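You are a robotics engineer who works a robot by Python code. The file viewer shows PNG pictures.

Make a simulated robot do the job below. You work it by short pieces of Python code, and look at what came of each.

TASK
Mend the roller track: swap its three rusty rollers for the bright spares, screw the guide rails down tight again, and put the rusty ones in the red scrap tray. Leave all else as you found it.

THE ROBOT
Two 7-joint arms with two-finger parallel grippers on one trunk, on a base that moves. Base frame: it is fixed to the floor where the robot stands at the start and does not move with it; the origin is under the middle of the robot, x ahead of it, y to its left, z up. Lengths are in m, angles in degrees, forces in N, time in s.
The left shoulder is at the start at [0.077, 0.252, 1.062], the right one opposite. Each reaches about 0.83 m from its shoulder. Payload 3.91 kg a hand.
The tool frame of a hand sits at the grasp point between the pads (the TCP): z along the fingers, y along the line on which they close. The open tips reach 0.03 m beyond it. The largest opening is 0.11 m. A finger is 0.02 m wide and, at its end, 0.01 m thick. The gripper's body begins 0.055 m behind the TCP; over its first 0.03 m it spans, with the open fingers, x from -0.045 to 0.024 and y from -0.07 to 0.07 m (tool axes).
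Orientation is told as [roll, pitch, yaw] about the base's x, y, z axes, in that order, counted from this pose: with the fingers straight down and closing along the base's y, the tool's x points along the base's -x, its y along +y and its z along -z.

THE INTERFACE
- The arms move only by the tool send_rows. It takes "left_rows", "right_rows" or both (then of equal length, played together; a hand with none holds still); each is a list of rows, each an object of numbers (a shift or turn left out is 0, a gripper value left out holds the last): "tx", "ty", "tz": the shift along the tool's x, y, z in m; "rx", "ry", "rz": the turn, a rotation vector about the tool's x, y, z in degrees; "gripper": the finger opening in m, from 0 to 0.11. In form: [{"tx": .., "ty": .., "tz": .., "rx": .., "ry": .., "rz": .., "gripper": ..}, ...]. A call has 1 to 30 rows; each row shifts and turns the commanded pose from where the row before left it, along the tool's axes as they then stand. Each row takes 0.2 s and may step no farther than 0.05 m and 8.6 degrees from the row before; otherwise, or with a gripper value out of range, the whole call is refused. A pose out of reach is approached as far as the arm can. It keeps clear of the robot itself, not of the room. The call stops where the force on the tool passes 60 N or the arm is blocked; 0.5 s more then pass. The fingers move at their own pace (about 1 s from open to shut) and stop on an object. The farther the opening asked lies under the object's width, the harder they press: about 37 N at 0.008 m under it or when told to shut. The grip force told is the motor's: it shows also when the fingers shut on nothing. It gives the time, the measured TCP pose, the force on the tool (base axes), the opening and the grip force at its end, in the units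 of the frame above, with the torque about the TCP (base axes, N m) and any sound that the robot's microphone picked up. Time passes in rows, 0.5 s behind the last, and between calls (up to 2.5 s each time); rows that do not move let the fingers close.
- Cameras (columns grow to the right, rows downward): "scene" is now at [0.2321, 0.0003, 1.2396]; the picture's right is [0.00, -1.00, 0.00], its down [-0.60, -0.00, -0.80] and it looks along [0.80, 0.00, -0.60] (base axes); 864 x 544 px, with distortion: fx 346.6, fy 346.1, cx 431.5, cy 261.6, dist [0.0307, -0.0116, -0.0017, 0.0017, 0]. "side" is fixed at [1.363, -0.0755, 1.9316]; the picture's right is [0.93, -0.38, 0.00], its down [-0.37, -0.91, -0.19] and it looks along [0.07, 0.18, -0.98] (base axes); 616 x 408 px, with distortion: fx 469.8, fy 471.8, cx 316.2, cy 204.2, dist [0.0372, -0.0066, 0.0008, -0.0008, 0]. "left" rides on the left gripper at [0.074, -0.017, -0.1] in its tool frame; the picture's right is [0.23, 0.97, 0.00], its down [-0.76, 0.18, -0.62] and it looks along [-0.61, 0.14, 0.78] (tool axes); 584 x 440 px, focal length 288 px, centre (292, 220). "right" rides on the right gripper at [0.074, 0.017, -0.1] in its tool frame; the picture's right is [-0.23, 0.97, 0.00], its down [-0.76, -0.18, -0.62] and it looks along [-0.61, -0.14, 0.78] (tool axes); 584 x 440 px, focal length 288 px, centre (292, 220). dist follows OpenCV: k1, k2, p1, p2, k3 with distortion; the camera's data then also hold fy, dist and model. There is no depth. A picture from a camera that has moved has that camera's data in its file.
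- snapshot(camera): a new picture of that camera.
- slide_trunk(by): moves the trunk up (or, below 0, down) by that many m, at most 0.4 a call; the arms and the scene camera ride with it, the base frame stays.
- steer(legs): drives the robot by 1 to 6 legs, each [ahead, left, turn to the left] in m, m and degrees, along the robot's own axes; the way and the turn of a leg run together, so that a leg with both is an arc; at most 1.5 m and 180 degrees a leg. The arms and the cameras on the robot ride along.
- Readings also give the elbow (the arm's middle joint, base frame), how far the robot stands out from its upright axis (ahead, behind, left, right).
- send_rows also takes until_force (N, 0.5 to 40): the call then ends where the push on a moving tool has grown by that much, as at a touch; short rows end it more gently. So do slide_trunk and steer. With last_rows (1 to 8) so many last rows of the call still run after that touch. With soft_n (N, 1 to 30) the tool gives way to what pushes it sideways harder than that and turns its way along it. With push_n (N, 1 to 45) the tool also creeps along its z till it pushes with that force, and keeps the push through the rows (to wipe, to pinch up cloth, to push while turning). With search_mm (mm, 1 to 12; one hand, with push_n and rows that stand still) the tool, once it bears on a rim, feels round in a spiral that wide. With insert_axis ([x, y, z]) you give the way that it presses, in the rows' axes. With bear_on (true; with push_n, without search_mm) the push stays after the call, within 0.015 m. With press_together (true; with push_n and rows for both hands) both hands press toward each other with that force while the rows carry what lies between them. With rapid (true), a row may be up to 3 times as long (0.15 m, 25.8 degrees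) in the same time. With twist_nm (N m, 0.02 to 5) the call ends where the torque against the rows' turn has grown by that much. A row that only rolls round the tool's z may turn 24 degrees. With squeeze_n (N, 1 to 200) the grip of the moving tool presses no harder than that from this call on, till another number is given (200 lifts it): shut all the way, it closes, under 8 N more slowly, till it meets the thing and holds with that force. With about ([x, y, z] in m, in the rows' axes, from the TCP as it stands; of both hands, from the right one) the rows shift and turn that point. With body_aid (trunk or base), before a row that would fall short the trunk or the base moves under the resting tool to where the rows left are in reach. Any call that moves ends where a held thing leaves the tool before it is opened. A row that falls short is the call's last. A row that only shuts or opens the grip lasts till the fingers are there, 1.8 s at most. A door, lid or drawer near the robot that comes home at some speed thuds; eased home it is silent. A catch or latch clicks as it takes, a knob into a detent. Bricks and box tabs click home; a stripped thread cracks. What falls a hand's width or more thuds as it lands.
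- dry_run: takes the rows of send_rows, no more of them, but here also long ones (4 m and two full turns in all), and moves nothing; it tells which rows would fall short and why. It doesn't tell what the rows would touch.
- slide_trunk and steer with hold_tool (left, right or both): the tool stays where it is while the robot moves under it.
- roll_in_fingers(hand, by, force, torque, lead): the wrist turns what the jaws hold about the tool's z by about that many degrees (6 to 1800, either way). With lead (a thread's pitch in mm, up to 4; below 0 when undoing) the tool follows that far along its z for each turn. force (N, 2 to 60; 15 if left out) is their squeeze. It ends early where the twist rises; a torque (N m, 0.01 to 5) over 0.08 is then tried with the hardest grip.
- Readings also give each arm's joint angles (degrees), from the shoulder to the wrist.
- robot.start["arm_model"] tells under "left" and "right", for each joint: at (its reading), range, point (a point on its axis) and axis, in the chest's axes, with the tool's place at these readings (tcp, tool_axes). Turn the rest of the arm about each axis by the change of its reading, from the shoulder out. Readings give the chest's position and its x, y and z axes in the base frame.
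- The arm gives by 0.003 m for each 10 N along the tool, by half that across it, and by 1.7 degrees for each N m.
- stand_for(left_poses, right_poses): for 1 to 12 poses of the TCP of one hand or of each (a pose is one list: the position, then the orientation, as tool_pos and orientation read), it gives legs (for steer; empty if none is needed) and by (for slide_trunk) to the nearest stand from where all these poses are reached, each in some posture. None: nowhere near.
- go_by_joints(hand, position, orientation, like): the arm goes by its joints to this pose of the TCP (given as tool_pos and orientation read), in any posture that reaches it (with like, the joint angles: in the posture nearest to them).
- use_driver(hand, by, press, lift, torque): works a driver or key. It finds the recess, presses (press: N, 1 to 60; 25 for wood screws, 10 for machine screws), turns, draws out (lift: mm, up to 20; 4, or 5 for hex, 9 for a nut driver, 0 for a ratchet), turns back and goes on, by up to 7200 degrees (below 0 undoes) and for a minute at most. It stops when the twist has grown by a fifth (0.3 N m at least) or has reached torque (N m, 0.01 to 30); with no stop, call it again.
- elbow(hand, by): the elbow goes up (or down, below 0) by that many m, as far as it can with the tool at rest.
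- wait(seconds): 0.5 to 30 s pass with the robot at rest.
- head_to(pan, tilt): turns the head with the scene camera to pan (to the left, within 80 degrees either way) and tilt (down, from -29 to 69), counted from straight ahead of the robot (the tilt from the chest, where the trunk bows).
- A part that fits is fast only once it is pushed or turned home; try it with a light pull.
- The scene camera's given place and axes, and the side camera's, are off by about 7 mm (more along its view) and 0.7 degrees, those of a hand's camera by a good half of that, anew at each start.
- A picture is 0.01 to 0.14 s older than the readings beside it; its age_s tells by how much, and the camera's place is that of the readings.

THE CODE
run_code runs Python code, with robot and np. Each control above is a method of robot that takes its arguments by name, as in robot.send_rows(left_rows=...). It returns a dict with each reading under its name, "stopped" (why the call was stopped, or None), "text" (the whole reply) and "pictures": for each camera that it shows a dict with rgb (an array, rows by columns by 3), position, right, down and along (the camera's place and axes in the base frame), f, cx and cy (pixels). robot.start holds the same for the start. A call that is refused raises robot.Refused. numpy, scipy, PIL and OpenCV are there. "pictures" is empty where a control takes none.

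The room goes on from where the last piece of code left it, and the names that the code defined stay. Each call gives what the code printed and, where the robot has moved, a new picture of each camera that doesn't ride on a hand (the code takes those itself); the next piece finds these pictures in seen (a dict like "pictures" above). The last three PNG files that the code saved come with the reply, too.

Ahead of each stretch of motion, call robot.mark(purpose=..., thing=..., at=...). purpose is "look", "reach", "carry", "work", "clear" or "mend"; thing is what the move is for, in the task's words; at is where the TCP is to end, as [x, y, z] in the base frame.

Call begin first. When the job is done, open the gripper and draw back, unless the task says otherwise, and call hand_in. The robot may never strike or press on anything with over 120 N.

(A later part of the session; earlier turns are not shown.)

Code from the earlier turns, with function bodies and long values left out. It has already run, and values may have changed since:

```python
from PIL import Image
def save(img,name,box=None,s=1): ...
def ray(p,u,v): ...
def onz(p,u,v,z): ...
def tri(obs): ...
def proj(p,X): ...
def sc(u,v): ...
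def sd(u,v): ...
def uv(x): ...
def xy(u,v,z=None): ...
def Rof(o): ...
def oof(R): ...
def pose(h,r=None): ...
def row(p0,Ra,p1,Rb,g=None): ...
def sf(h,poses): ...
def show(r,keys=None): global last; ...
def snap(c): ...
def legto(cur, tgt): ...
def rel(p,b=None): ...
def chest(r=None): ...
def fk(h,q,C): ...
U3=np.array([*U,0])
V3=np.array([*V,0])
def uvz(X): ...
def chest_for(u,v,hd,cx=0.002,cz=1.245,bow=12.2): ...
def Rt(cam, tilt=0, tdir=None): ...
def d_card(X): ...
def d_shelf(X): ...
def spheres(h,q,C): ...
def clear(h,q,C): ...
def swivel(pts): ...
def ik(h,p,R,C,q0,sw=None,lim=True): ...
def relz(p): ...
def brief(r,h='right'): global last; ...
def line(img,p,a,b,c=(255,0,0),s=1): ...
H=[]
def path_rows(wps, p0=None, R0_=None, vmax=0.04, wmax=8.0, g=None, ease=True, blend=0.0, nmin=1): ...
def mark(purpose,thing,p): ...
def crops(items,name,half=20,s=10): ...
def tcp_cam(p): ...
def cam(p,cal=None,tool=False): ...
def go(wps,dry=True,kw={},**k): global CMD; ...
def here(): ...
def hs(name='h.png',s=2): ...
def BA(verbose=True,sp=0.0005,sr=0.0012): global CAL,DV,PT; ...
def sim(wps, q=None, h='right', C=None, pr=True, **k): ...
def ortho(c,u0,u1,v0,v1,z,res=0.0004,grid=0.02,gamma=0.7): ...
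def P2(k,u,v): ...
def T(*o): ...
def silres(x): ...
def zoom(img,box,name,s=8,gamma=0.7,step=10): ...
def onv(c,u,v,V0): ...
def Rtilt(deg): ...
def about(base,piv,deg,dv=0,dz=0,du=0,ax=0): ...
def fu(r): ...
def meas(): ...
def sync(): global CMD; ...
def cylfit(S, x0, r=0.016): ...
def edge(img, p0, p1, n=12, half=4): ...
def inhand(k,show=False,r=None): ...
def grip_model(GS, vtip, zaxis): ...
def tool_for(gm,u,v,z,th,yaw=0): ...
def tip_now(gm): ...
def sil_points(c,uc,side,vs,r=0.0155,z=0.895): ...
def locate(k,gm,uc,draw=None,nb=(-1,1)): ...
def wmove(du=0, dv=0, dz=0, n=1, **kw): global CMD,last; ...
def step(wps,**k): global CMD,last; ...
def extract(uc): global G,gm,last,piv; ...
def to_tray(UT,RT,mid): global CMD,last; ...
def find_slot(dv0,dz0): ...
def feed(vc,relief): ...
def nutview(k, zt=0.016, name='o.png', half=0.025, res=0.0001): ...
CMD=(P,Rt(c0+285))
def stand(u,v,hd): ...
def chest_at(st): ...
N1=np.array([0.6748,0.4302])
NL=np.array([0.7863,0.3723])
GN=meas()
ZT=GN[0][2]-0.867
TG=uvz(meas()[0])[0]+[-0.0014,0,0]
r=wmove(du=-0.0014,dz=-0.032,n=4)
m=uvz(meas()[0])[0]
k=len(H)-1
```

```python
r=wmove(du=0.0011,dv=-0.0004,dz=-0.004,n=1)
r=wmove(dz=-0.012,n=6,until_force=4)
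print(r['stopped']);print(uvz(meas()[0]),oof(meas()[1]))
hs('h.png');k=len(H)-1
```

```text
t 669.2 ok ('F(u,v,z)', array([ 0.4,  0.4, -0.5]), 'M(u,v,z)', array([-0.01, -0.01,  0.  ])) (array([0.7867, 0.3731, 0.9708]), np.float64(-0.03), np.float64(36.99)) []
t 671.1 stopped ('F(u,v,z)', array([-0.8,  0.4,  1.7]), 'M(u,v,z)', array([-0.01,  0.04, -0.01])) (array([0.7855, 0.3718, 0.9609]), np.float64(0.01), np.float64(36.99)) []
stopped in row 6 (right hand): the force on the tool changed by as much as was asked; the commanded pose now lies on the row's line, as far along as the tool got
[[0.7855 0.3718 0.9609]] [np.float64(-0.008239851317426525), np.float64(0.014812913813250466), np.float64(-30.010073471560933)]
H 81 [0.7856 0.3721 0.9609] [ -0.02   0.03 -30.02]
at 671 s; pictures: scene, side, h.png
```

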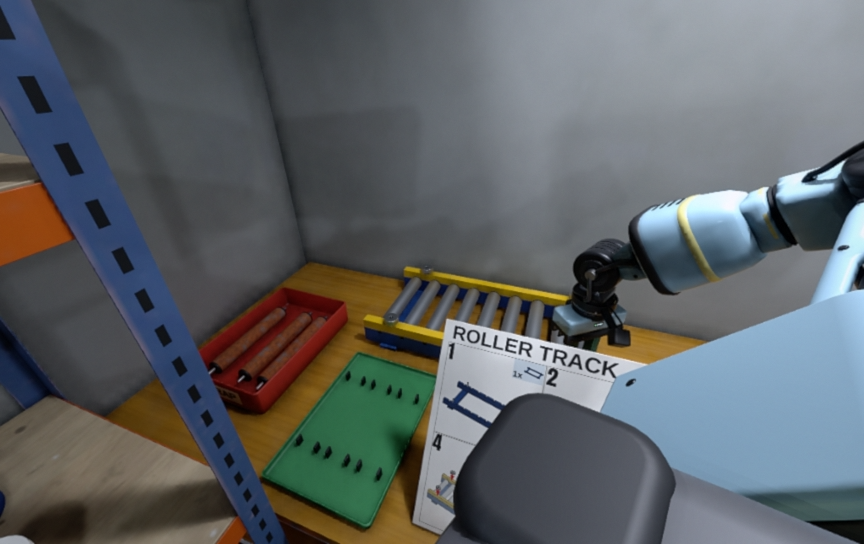

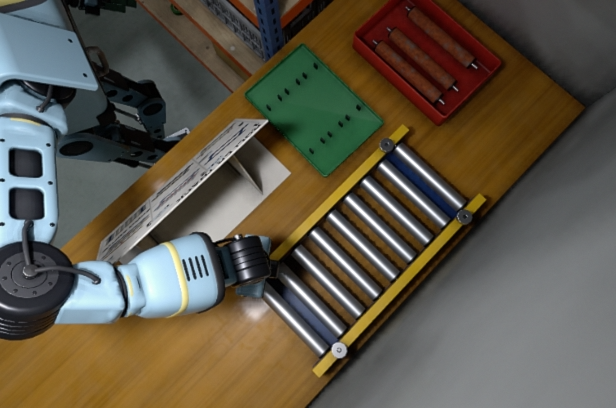

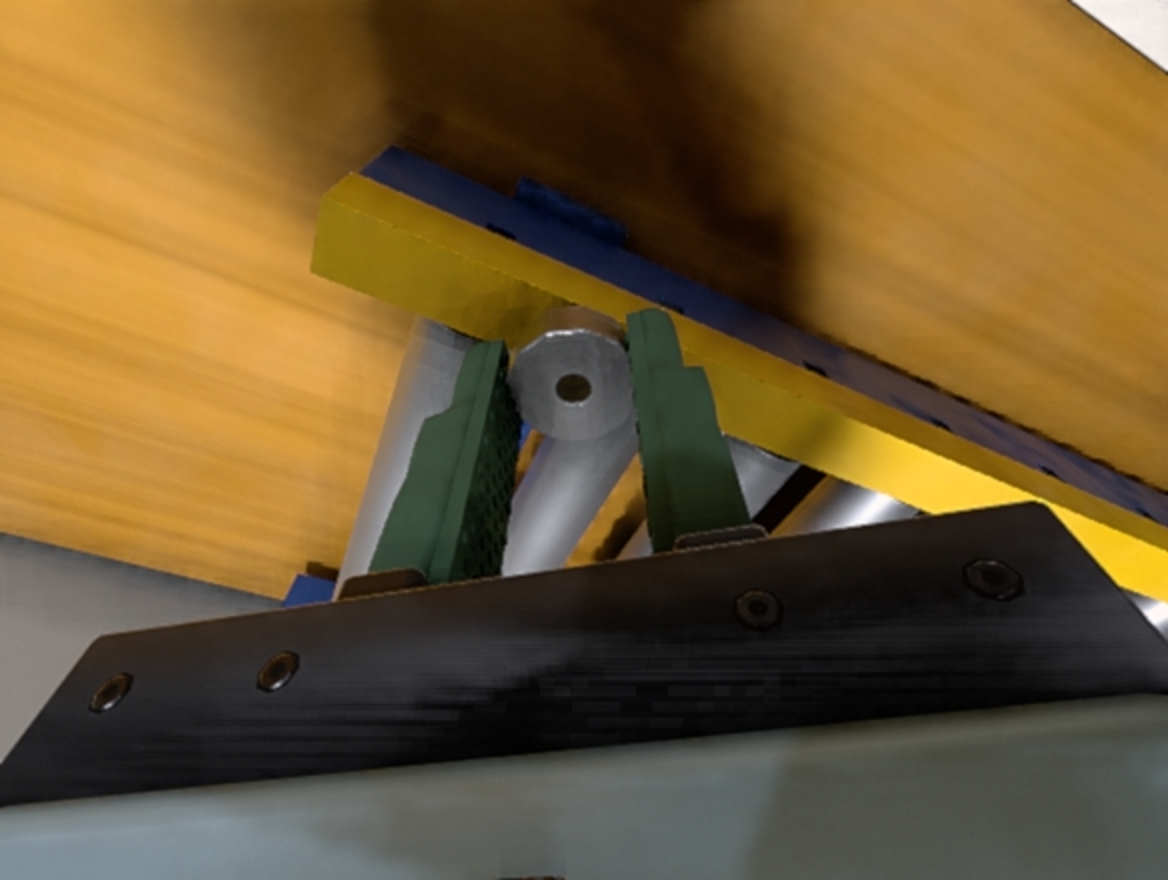

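```python
mark('work','rail nut',xy(*NL,0.955))
r=wmove(dz=-0.0005,n=1)
r=robot.roll_in_fingers(hand='right',by=1800,force=15,torque=0.08,lead=1.25);brief(r);print(fu(r))
sync();hs('h.png');k=len(H)-1
nutview(k,0.0176,'n.png');
```

```text
t 671.3 ok ('F(u,v,z)', array([-0.2,  0.4,  0.1]), 'M(u,v,z)', array([-0.03,  0.04,  0.03])) (array([0.7855, 0.3718, 0.9609]), np.float64(0.02), np.float64(36.99)) []
t 732.3 stop None | uvz [0.7871 0.3736 0.9591] o [-0.2, -0.8, 19.8] F [-0.1, 0.2, 0.5] M [0.01, -0.03, -0.01] w 0.0456 0.1
   q [-15.7 135.1 -52.8 108.1   1.2  20.3  98.2] sw 0 clr [0.1   0.363 0.19 ]
   >> stops so far: 2, the hardest at 96 N
   >> fingers rolled: 1210.0
   >> strokes: 7
('F(u,v,z)', array([-0. , -0.2,  0.5]), 'M(u,v,z)', array([-0.  ,  0.03, -0.01]))
   synced [0.7871 0.3729 0.9581] [-0.23 -0.7  19.73]
H 82 [0.7872 0.3721 0.9581] [-0.27 -0.6  19.67]
at 732 s; pictures: scene, side, h.png, n.png
```

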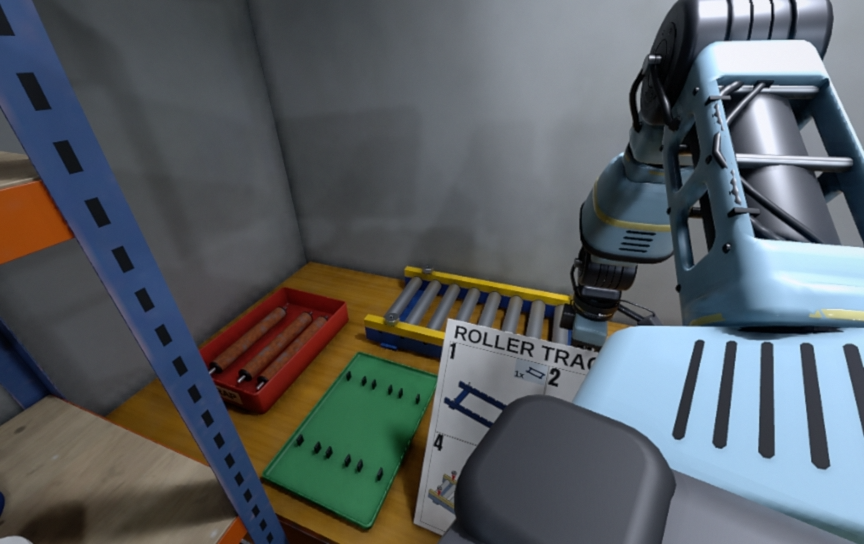

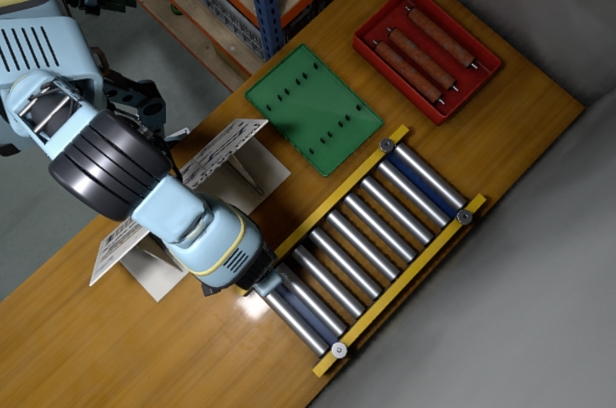

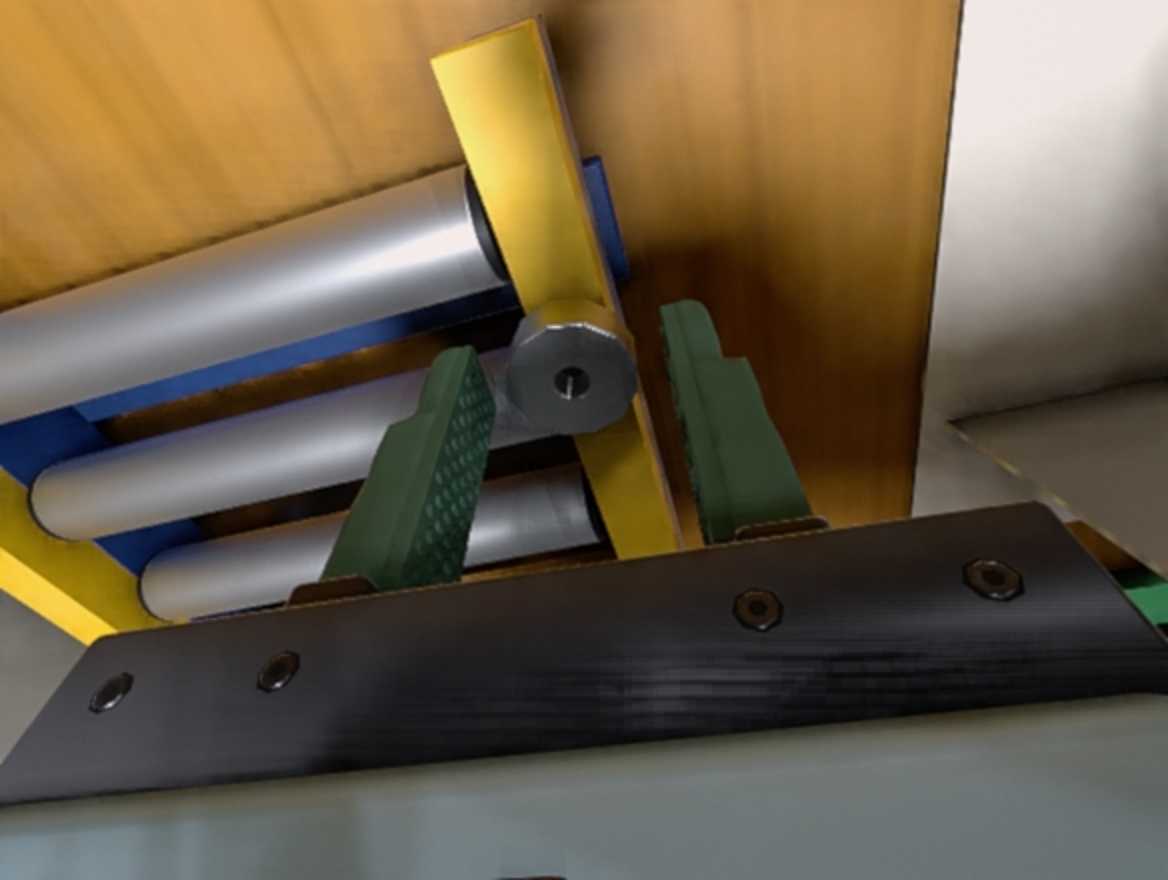

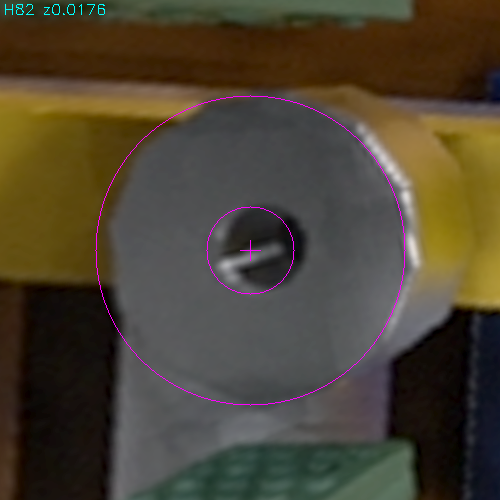

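```python
c0=np.degrees(np.arctan2(-CMD[1][:,0]@V3,CMD[1][:,0]@U3));print(c0)
P=xy(0.7861,0.3724,0.9570)
q=sim([(P,Rt(c0+a)) for a in (7,90,180,240,293)])
rows=[row(CMD[0],CMD[1],P,Rt(c0+7),0.052)]+[dict(rz=-15.5)]*18+[dict(rz=-7.0)]
print(robot.dry_run(right_rows=rows)['text'])
r=robot.send_rows(right_rows=rows);brief(r)
CMD=(P,Rt(c0+293))
hs('h.png');k=len(H)-1;print(uvz(meas()[0]))
nutview(k,meas()[0][2]-0.9397,'n.png');
```

```text
176.73307685864845
  sim [0.786 0.372 0.957] [-16. 135. -52. 108.  -2.  21.  94.] sw -1 clr [0.101 0.363 0.19 ] worst [0.101 0.363 0.19 ] margin 12
  sim [0.786 0.372 0.957] [ -2. 128. -53. 108. -38.  25.  42.] sw -16 clr [0.101 0.363 0.16 ] worst [0.101 0.363 0.16 ] margin 12
  sim [0.786 0.372 0.957] [ 18. 120. -59. 108. -63.  36. -31.] sw -33 clr [0.097 0.363 0.19 ] worst [0.097 0.363 0.157] margin 12
  sim [0.786 0.372 0.957] [ 29. 118. -64. 108. -70.  42. -87.] sw -40 clr [0.091 0.363 0.199] worst [0.091 0.363 0.157] margin 12
  sim [0.786 0.372 0.957] [  35.  116.  -67.  108.  -74.   46. -138.] sw -45 clr [0.076 0.363 0.206] worst [0.075 0.363 0.157] margin 12
every row is in reach
t 736.7 stop None | uvz [0.7848 0.3721 0.9561] o [0.1, 0.0, -47.2] F [0.0, -0.2, 0.3] M [0.01, 0.01, 0.0] w 0.0521 0.0
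   q [  34.7  116.4  -67.1  108.   -73.4   44.8 -138.3] sw -44 clr [0.075 0.363 0.207]
   >> right joints allow a turn about the tool's z of: [360.0, -30.0]
   >> stops so far: 2, the hardest at 96 N
H 83 [0.7856 0.3721 0.9557] [ -0.07   0.11 -47.16]
[[0.7852 0.3721 0.9554]]
at 737 s; pictures: scene, side, h.png, n.png
```

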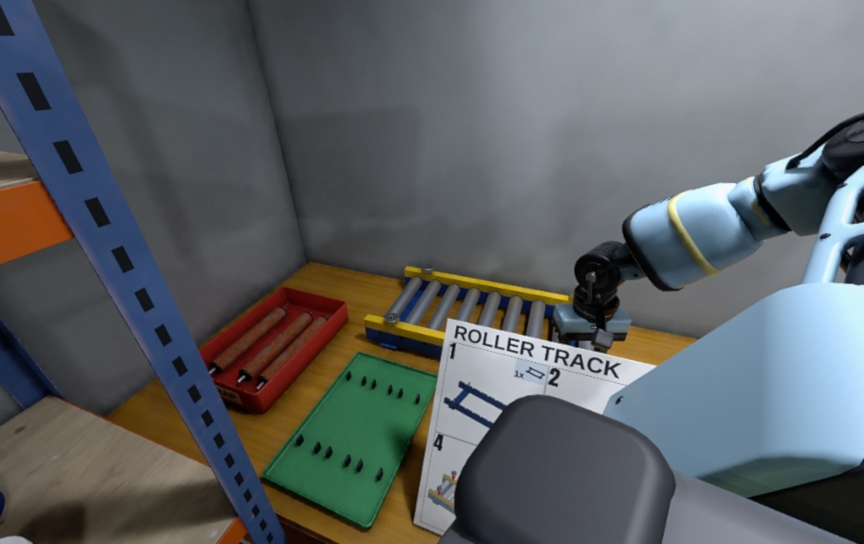

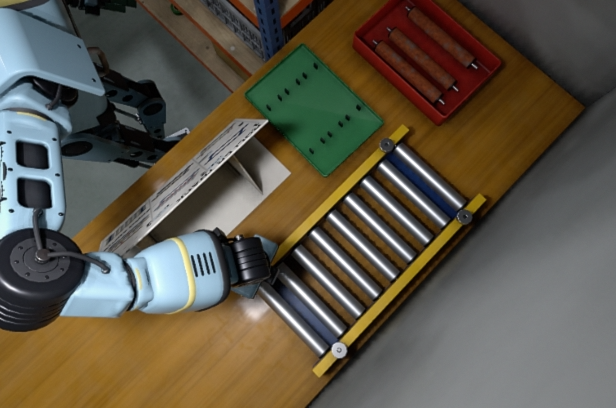

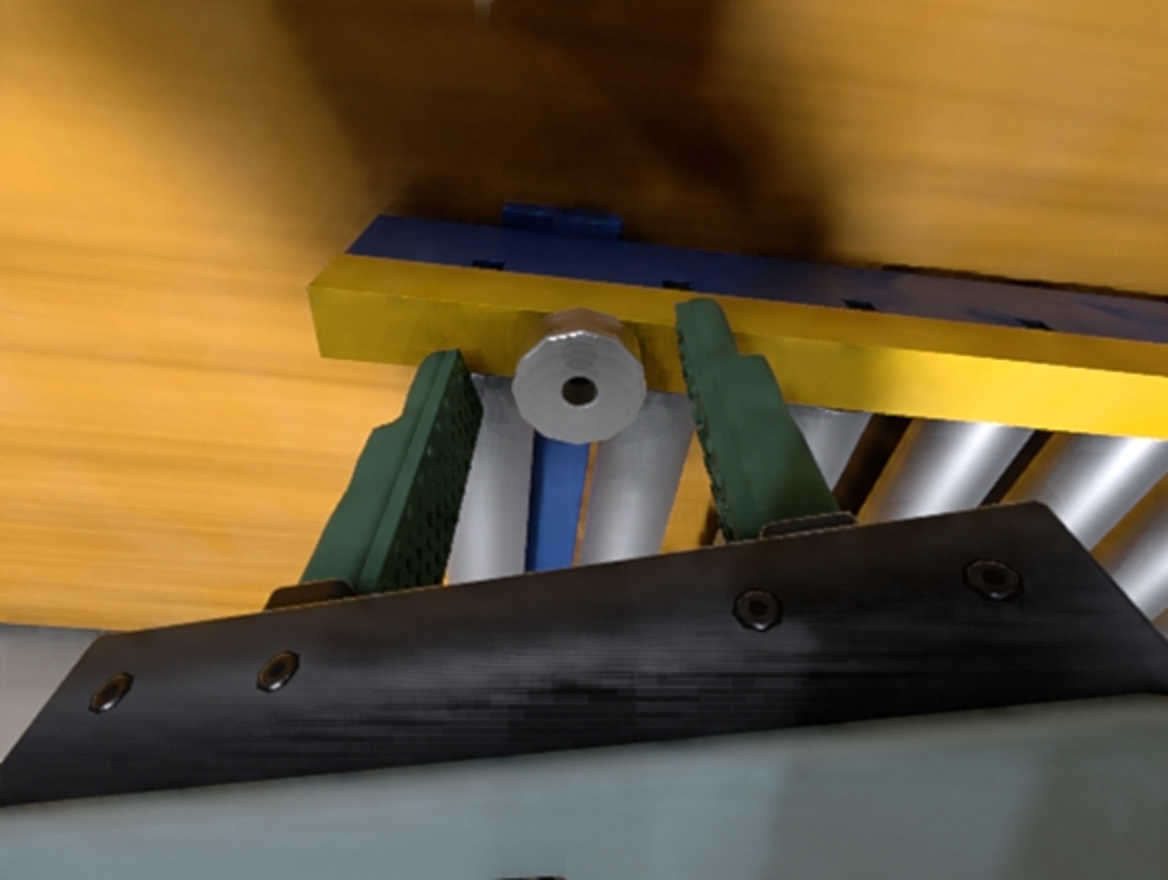

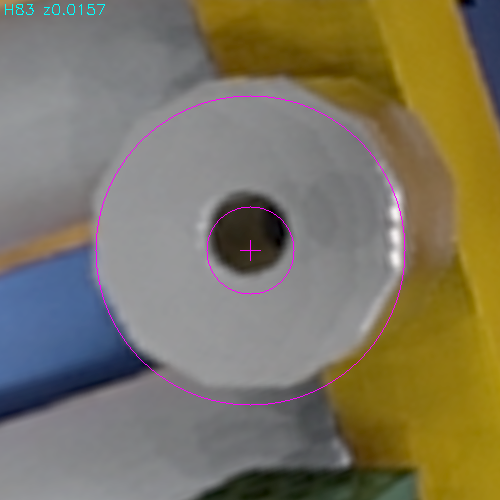

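```python
r=robot.send_rows(right_rows=[dict(tx=-0.0003,ty=0.0016,tz=-0.0004,gripper=0.044)]);brief(r)
r=robot.roll_in_fingers(hand='right',by=1100,force=15,torque=0.5,lead=1.25);brief(r);print(fu(r))
sync();hs('h.png');k=len(H)-1
Image.fromarray(np.hstack([nutview(k,meas()[0][2]-0.938,None),nutview(3,tcp_cam(H[3])[0][2]-0.938,None)])).save('n.png')
```

```text
t 737.2 stop None | uvz [0.7867 0.3708 0.9581] o [-0.1, -0.1, -47.6] F [1.0, -0.4, 0.5] M [-0.01, -0.01, -0.01] w 0.0442 0.0
   q [  34.7  116.4  -66.9  108.1  -73.4   44.9 -137.7] sw -44 clr [0.075 0.363 0.207]
   >> right joints allow a turn about the tool's z of: [360.0, -30.0]
   >> stops so far: 2, the hardest at 96 N
t 809.4 stop the twist at the wrist rose to the torque asked for | uvz [0.7868 0.3719 0.9558] o [-0.1, 0.3, 92.1] F [-0.3, 0.2, 1.0] M [0.04, -0.04, -0.03] w 0.0489 0.0
   q [ -9.5 131.2 -52.4 107.9 -21.5  21.3  45.6] sw -8 clr [0.1   0.363 0.17 ]
   >> stops so far: 2, the hardest at 96 N
   >> fingers rolled: 916.0
   >> strokes: 8
   >> stopped: the twist at the wrist rose to the torque asked for
('F(u,v,z)', array([-0.2, -0.3,  1. ]), 'M(u,v,z)', array([ 0.02,  0.05, -0.03]))
   synced [0.786  0.3721 0.9546] [-0.13  0.3  92.19]
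H 84 [0.7852 0.3724 0.9544] [-0.16  0.29 92.27]
at 809 s; pictures: scene, side, h.png, n.png
```

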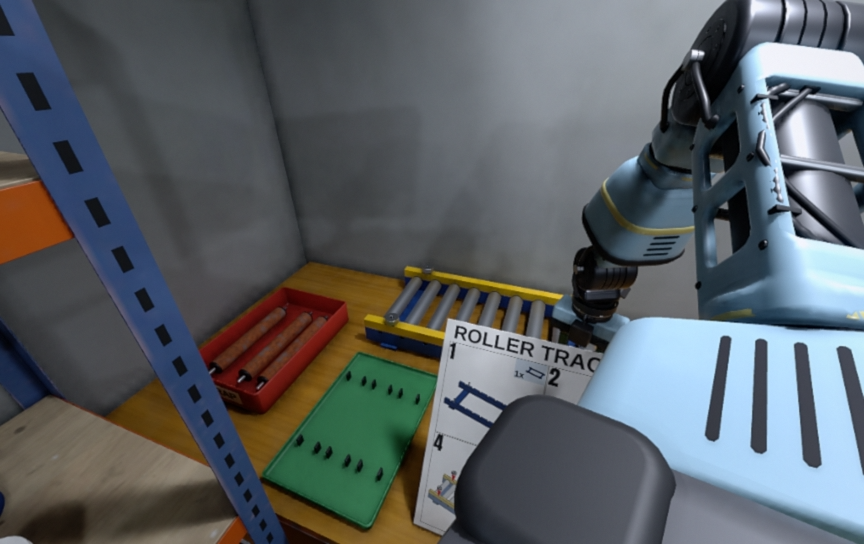

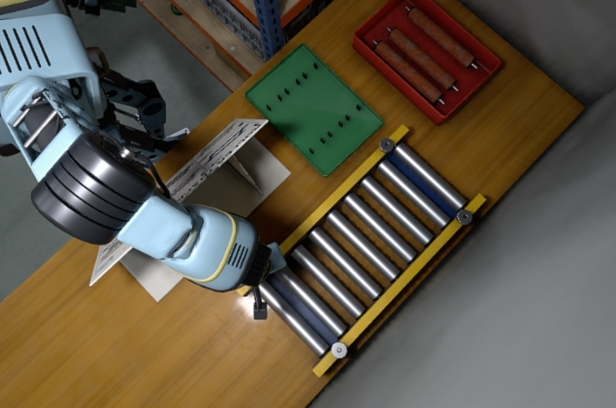

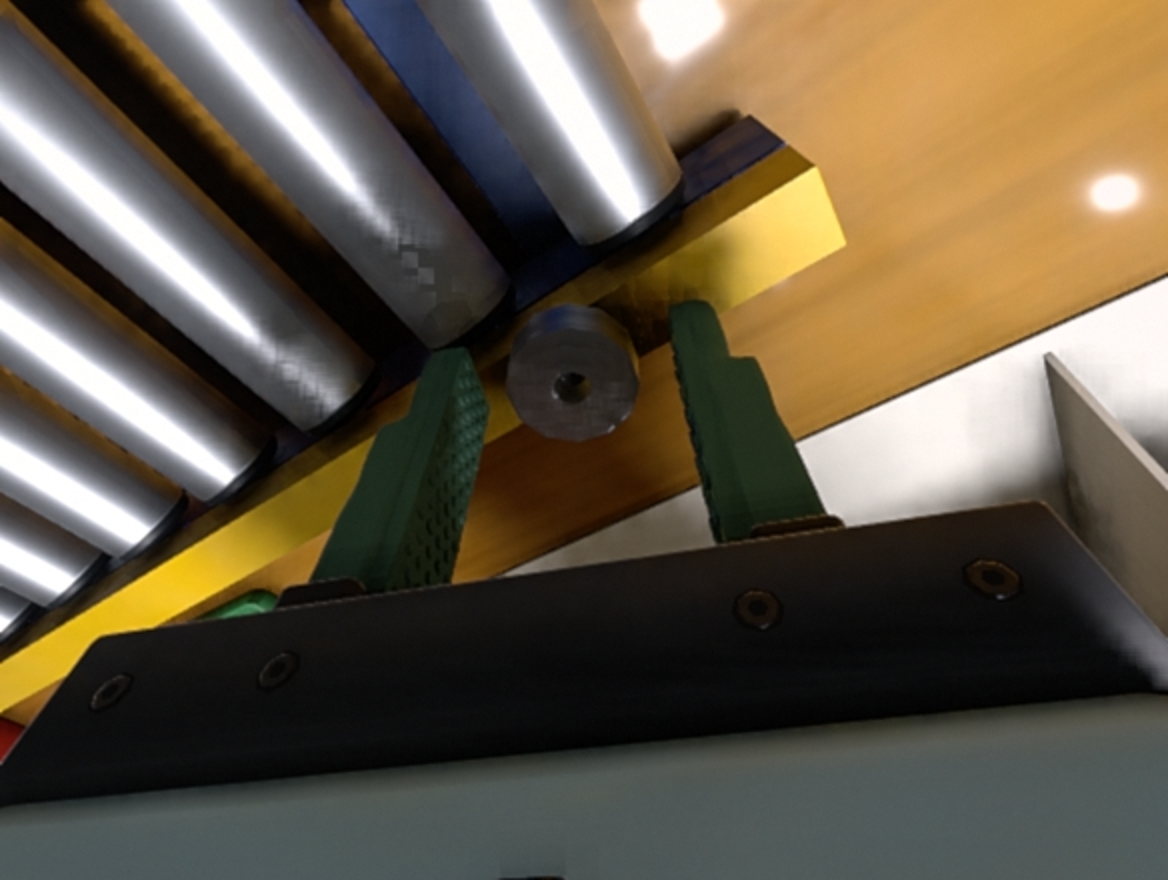

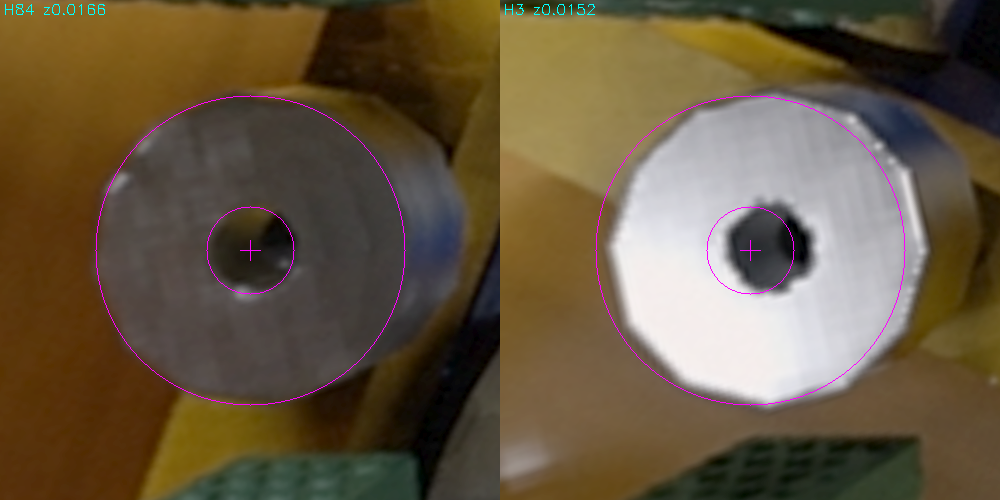

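```python
c0=np.degrees(np.arctan2(-CMD[1][:,0]@V3,CMD[1][:,0]@U3));print(c0)
for wps in ([(xy(0.786,0.372,0.99),Rt(c0)),(xy(0.775,0.385,1.06),Rt(c0+40)),(xy(0.76,0.39,1.14),Rt(c0+90))],
            [(xy(0.786,0.372,0.99),Rt(c0)),(xy(0.775,0.385,1.06),Rt(c0)),(xy(0.76,0.39,1.14),Rt(c0))]):
    sim(wps);print()
    print(robot.dry_run(right_rows=path_rows(wps,p0=CMD[0],R0_=CMD[1],vmax=0.025))['text'])
```

```text
-110.81278739372746
  sim [0.786 0.372 0.99 ] [ -5. 135. -55. 109. -21.  26.  45.] sw -9 clr [0.108 0.363 0.17 ] worst [0.102 0.363 0.17 ] margin 12
  sim [0.775 0.385 1.06 ] [ 13. 138. -58. 107. -34.  40.  13.] sw -21 clr [0.115 0.363 0.145] worst [0.102 0.363 0.145] margin 9
  sim [0.76 0.39 1.14] [ 31. 139. -57. 104. -45.  59. -30.] sw -38 clr [0.129 0.363 0.173] worst [0.102 0.363 0.145] margin 8

every row is in reach
  sim [0.786 0.372 0.99 ] [ -5. 135. -55. 109. -21.  26.  45.] sw -9 clr [0.108 0.363 0.17 ] worst [0.102 0.363 0.17 ] margin 12
  sim [0.775 0.385 1.06 ] [  4. 142. -59. 107. -19.  36.  41.] sw -11 clr [0.114 0.363 0.157] worst [0.102 0.363 0.157] margin 5
  sim [0.76 0.39 1.14] [ 12. 147. -61. 104. -19.  49.  39.] sw -15 clr [0.137 0.363 0.152] worst [0.102 0.363 0.152] margin 0

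every row is in reach
at 809 s; pictures: scene, side
```

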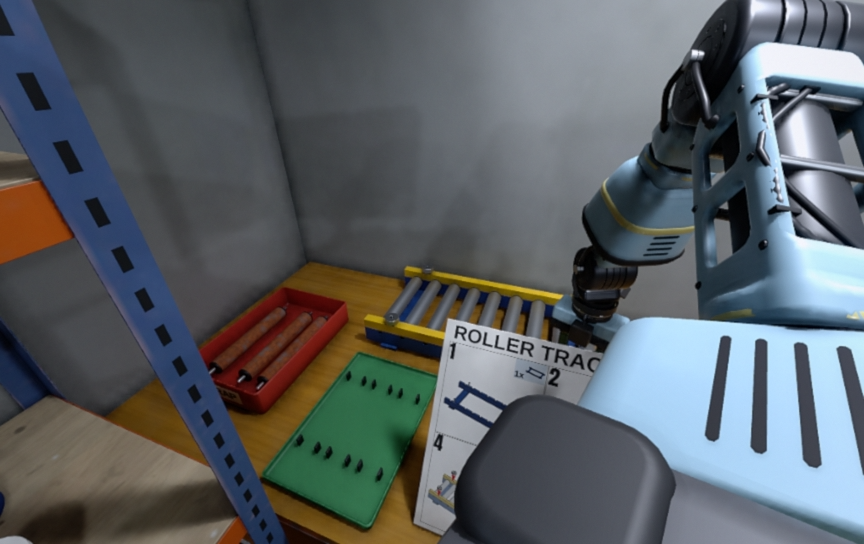

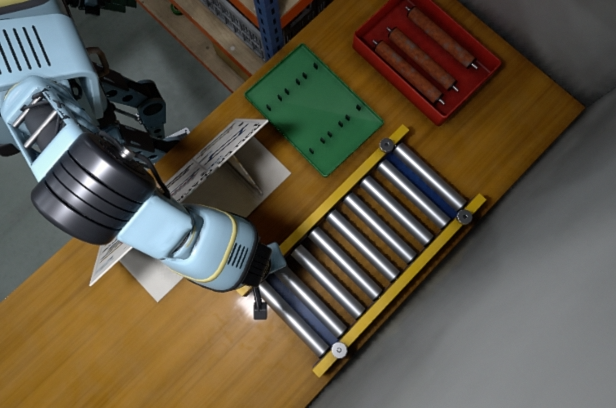

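```python
wps=[(xy(0.786,0.372,0.99),Rt(c0),0.06),(xy(0.76,0.385,1.06),Rt(c0+50),0.08),(xy(0.69,0.39,1.13),Rt(c0+125),0.08)]
q=sim(wps)
mark('clear','roller track',wps[-1][0])
r=go(wps,vmax=0.025,blend=0.6)
hs('h.png');k=len(H)-1
SIDE3=dict(robot.snapshot(camera='side')['pictures']['side'])
zoom(SIDE3['rgb'],(220,0,520,390),'z.png',s=4,step=20)
```

```text
sim [0.786 0.372 0.99 ] [ -5. 135. -55. 109. -21.  26.  45.] sw -9 clr [0.108 0.363 0.17 ] worst [0.102 0.363 0.17 ] margin 12
  sim [0.76  0.385 1.06 ] [ 17. 137. -61. 108. -38.  41.   4.] sw -24 clr [0.109 0.363 0.147] worst [0.102 0.363 0.147] margin 10
  sim [0.69 0.39 1.13] [ 45. 139. -68. 104. -53.  63. -69.] sw -46 clr [0.127 0.363 0.171] worst [0.102 0.363 0.147] margin 8
t 813.7 stop None | uvz [0.691  0.3897 1.1308] o [0.0, 0.0, -142.9] F [0.2, 0.3, 0.4] M [0.01, 0.02, 0.0] w 0.0798 0.0
   q [ 45.4 139.4 -68.4 104.2 -52.7  63.2 -69.3] sw -46 clr [0.127 0.363 0.171]
   >> right joints allow a turn about the tool's z of: [260.0, -110.0]
   >> stops so far: 2, the hardest at 96 N
H 85 [0.6901 0.3912 1.1294] [   0.03    0.13 -142.94]
at 814 s; pictures: scene, side, h.png, z.png
```

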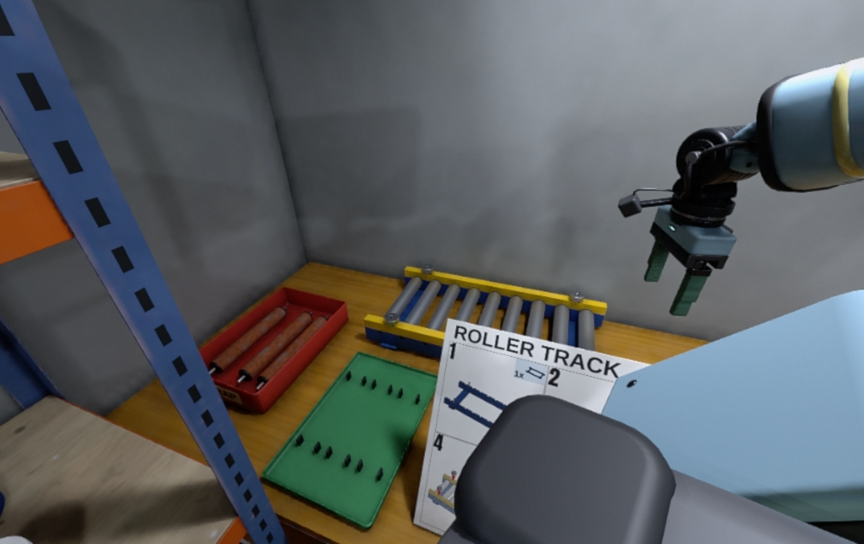

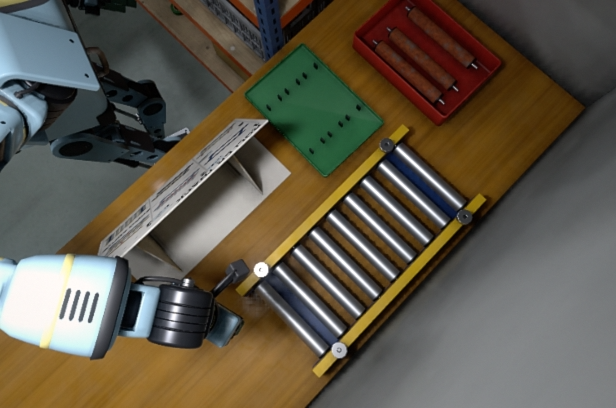

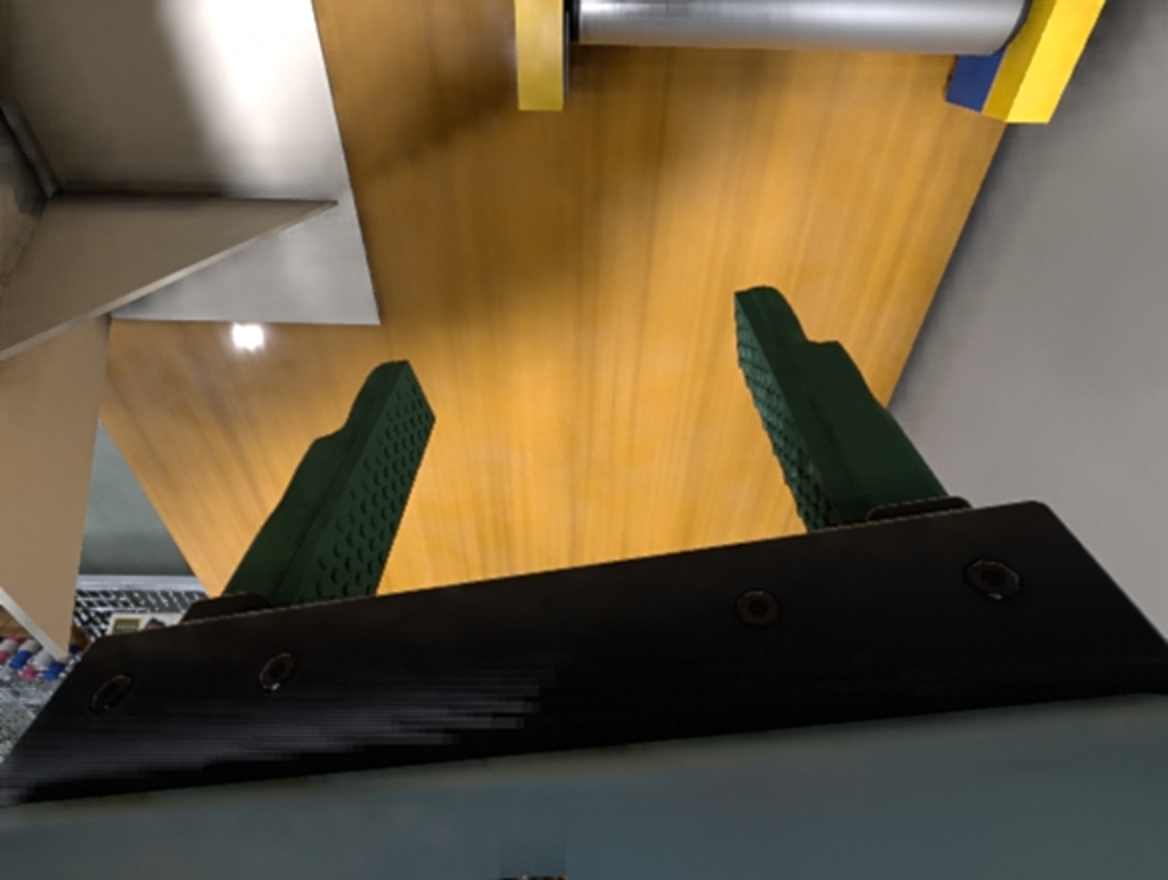

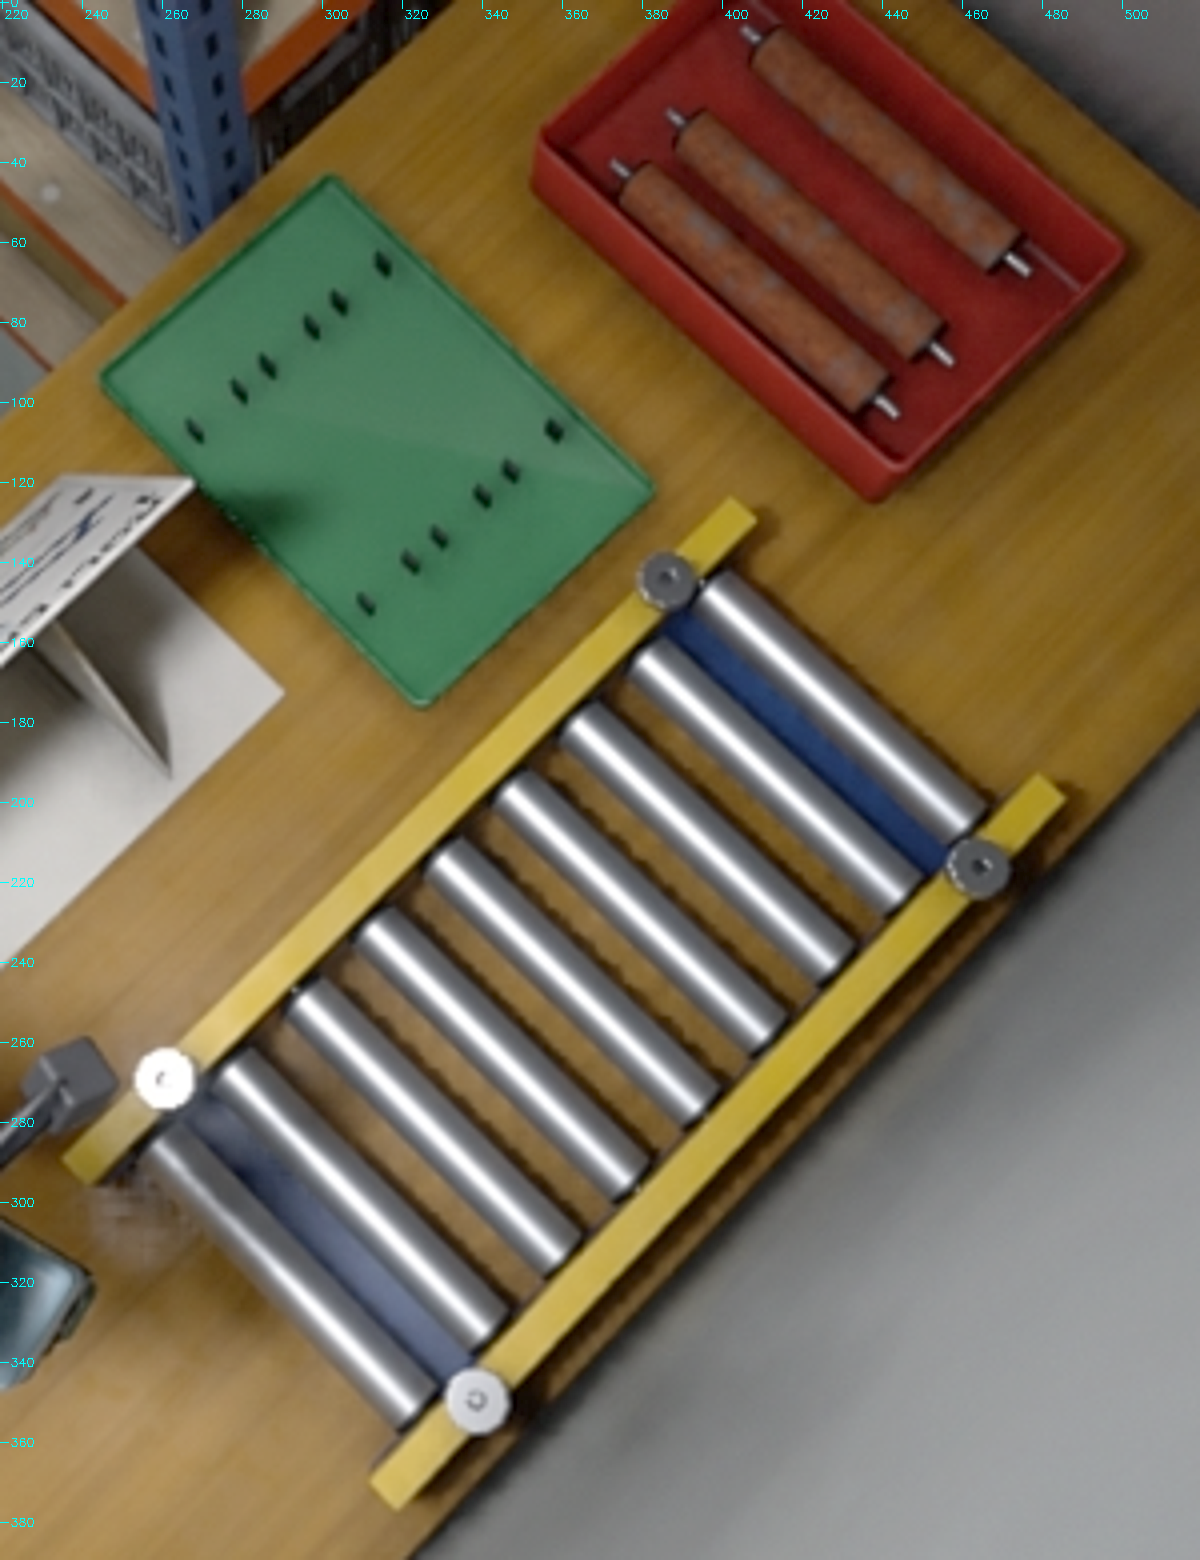

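```python
s0=robot.start['pictures']['side']['rgb'].astype(float)
s1=np.mean([robot.snapshot(camera='side')['pictures']['side']['rgb'].astype(float) for i in range(3)],0)
d=np.clip(np.abs(s1-s0).max(2)*3,0,255)
Image.fromarray(np.hstack([s0,s1,np.repeat(d[...,None],3,2)]).astype(np.uint8)).save('d.png')
items=[];
for nm,Pn in (('NR',xy(0.786,0.601,0.938)),('FR',xy(1.171,0.601,0.938))):
    for kk in range(len(H)):
        px=proj(cam(H[kk]),Pn)[0];dep=(Pn-np.array(H[kk]['position']))@np.array(H[kk]['along'])
        if dep>0 and 15<px[0]<570 and 15<px[1]<(318-0.14*px[0]): print(nm,kk,px.round(1),round(dep,3));items.append((H[kk]['rgb'],px))
crops(items[:15],'c.png',half=32,s=5)
```

```text
NR 0 [382.9 198.2] 0.447
NR 1 [554.1 113.8] 0.255
FR 75 [473.9 250.2] 0.281
at 814 s; pictures: d.png, c.png
```

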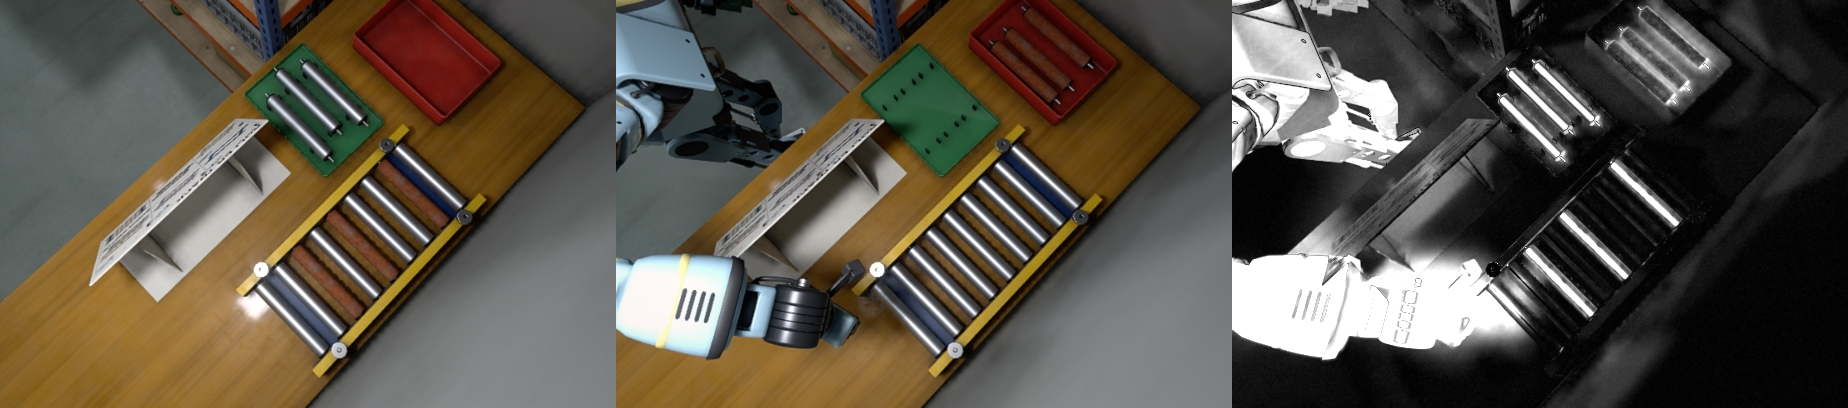

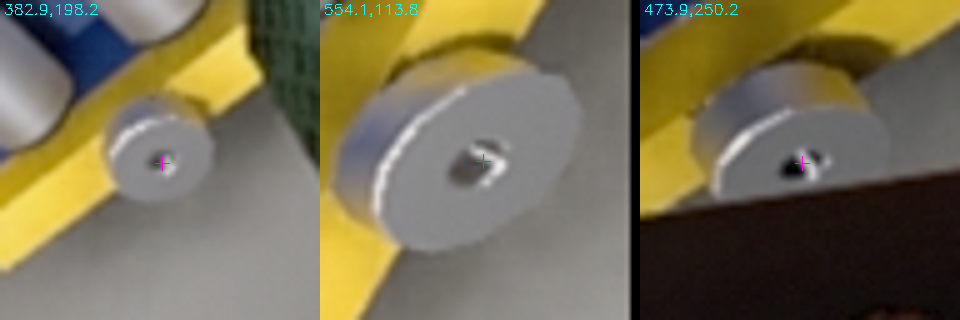

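Request:
hand_in()

```text
Handed in.
```

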